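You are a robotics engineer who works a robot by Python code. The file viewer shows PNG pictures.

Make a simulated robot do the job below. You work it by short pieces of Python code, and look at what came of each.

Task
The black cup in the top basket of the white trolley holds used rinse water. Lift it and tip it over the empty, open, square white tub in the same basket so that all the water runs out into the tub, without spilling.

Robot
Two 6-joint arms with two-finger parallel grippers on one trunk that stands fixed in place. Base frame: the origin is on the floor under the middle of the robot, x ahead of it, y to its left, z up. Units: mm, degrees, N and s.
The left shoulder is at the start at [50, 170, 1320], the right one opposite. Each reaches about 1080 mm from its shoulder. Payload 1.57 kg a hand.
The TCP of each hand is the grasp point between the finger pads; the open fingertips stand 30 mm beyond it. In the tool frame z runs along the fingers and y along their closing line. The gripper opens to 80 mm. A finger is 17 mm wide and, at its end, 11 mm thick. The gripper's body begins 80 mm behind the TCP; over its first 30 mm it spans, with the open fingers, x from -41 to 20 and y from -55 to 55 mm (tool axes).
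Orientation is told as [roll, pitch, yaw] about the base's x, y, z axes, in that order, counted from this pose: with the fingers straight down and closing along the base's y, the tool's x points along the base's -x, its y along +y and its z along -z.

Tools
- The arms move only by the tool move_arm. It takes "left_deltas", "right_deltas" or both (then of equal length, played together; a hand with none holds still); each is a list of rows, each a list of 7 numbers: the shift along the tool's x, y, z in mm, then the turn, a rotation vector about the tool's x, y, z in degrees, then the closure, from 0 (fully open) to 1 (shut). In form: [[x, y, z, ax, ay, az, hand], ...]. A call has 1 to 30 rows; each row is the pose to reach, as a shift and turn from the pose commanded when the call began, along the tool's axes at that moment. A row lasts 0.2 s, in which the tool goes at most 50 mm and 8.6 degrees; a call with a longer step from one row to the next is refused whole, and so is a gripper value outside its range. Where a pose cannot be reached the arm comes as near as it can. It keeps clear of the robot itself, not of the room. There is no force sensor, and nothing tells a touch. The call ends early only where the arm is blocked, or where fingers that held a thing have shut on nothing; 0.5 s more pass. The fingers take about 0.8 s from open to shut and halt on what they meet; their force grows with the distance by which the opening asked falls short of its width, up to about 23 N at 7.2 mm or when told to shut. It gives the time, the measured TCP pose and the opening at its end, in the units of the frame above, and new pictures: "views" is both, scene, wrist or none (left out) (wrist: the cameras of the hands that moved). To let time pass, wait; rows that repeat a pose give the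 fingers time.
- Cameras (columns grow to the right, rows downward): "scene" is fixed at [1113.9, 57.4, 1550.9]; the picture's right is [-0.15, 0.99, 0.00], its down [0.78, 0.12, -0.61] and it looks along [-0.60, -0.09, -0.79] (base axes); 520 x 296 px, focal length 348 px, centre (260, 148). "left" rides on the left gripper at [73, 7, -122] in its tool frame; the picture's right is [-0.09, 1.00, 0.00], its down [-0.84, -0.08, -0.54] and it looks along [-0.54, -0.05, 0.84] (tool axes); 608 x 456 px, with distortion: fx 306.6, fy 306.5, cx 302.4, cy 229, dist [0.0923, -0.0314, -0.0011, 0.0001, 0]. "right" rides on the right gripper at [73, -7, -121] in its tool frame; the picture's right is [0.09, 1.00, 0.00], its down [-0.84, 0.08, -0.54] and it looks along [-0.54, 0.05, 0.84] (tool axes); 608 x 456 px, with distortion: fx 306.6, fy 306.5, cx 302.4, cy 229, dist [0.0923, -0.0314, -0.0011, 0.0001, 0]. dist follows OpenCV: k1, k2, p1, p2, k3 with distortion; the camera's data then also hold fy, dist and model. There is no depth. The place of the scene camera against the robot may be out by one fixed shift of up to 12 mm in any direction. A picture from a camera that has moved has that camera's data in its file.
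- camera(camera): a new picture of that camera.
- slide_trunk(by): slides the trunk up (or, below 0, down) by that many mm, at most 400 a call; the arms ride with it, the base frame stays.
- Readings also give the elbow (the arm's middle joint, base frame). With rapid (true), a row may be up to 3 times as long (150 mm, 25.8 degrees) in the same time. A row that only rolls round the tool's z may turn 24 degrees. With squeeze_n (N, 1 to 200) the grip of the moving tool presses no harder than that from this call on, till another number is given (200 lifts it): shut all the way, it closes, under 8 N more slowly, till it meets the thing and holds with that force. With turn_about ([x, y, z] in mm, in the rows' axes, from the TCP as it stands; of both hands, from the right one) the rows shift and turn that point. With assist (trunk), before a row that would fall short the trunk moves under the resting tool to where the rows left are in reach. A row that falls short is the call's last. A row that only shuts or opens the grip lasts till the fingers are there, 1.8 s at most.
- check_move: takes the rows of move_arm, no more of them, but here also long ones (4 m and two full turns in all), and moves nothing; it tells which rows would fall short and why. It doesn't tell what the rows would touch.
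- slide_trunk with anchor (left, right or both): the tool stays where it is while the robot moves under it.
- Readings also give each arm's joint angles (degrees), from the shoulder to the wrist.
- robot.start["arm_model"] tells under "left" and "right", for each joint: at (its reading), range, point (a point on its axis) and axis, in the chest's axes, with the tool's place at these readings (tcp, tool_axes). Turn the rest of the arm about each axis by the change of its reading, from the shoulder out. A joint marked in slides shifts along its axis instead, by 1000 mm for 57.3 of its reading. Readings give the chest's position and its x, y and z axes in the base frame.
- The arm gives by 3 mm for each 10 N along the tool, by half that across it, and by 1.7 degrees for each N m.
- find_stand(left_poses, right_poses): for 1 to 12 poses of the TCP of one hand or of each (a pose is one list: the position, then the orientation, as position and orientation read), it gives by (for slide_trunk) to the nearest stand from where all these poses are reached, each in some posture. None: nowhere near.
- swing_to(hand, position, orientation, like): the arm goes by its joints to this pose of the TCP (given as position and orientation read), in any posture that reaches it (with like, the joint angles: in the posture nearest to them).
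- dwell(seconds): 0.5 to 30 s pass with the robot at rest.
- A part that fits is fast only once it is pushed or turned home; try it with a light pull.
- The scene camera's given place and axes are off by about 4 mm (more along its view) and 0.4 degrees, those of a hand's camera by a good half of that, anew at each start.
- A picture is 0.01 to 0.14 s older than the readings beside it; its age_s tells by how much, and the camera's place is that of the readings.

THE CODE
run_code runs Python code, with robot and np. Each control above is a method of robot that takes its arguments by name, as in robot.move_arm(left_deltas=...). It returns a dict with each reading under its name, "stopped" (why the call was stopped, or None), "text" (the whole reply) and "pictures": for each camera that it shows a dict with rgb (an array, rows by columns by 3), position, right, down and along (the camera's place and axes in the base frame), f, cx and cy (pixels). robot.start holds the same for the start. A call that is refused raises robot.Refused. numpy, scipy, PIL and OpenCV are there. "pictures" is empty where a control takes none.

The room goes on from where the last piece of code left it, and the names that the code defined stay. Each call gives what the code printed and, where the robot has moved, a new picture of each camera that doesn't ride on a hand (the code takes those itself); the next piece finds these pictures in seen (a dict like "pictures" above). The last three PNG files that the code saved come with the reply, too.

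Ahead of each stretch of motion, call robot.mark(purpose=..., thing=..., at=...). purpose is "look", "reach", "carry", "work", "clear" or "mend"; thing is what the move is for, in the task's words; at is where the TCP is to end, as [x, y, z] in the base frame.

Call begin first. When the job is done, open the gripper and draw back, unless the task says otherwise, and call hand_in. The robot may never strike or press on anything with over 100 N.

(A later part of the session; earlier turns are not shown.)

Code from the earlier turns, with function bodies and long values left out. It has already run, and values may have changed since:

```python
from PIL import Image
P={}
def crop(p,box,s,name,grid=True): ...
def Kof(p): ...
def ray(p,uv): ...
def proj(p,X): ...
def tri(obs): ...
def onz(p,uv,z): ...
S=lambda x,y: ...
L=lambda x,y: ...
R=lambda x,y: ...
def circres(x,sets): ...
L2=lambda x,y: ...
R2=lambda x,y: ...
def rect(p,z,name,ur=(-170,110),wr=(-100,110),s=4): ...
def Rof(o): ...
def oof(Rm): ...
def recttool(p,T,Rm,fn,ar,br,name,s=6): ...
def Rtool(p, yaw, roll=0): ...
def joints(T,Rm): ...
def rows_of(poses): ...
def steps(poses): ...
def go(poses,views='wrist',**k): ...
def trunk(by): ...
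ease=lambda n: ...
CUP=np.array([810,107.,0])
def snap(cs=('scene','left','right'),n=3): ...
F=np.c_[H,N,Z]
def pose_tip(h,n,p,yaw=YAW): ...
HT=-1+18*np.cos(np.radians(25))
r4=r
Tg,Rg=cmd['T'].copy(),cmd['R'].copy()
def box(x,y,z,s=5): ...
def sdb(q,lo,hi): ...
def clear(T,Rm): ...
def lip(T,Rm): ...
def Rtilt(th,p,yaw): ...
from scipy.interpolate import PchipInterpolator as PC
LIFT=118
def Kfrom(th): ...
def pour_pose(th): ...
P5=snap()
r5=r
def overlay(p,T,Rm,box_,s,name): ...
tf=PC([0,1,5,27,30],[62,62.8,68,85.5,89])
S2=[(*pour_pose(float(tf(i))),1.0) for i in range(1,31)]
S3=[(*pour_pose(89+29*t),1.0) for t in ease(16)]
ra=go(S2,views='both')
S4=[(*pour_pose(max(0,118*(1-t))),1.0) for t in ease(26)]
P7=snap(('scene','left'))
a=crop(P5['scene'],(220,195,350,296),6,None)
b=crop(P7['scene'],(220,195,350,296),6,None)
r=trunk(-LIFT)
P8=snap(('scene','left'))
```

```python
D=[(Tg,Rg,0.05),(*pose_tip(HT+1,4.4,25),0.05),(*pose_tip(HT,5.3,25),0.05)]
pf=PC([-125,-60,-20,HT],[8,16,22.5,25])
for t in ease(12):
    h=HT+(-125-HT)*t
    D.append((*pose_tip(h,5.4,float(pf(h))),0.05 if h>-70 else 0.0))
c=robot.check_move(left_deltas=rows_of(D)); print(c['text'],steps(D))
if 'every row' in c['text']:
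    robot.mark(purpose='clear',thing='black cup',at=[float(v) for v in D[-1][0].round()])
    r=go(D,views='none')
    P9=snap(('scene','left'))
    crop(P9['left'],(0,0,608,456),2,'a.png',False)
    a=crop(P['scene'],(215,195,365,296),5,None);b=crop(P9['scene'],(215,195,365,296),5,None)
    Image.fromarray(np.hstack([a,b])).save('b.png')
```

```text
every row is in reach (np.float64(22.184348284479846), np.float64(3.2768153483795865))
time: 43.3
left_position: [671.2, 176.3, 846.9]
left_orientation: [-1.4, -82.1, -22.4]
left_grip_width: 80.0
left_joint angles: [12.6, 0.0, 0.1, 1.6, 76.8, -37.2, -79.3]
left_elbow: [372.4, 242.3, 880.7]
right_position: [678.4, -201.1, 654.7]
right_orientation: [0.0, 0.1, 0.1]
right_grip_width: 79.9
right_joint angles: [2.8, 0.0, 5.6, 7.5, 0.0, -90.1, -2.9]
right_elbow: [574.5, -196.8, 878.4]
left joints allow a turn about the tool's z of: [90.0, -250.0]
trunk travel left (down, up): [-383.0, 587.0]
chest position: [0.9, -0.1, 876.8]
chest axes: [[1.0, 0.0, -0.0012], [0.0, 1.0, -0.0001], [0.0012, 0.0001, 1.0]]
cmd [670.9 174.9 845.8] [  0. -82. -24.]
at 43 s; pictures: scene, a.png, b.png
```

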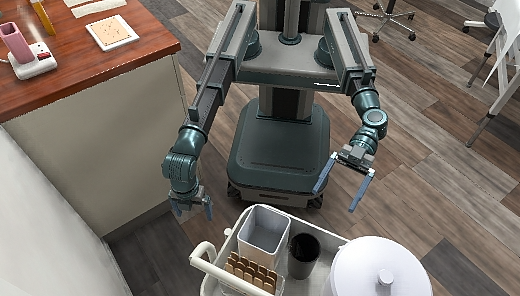

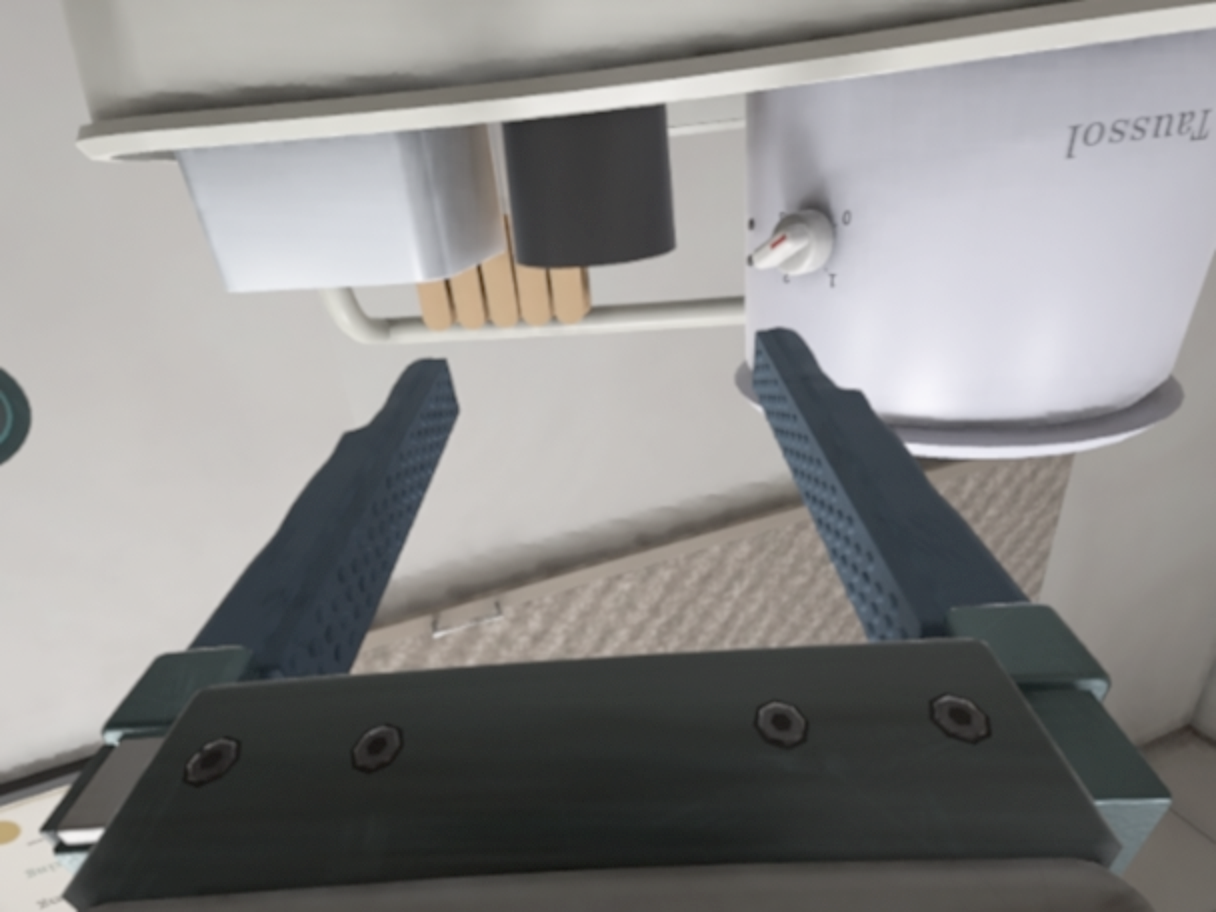

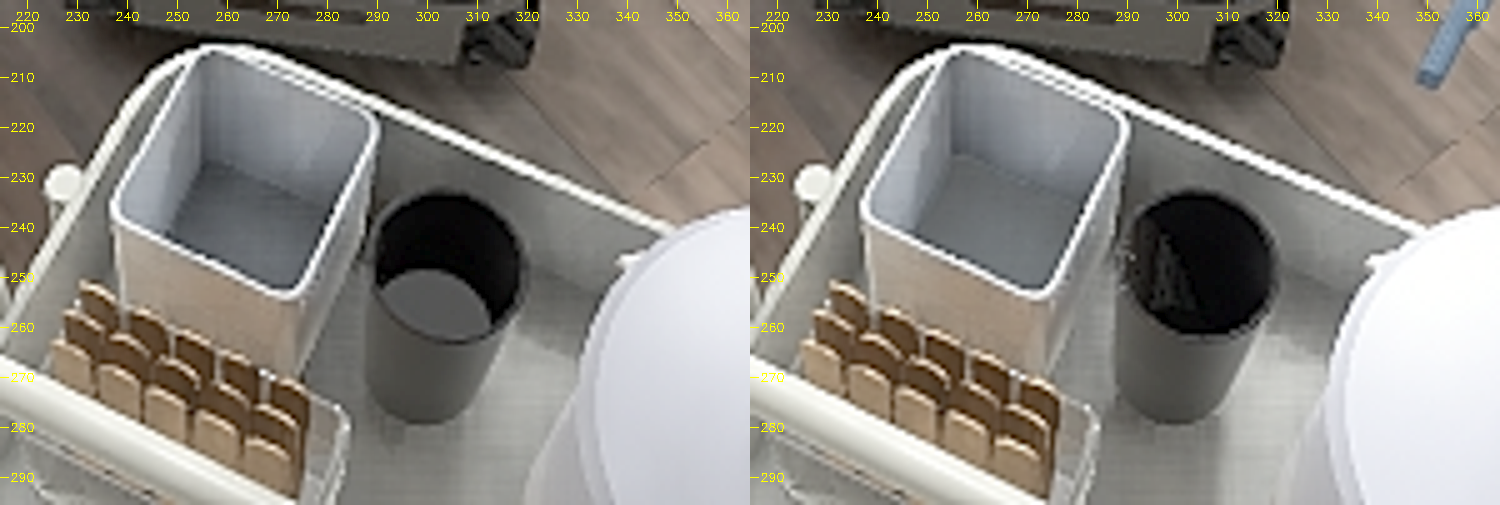

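Request:
hand_in()

```text
Handed in.
```

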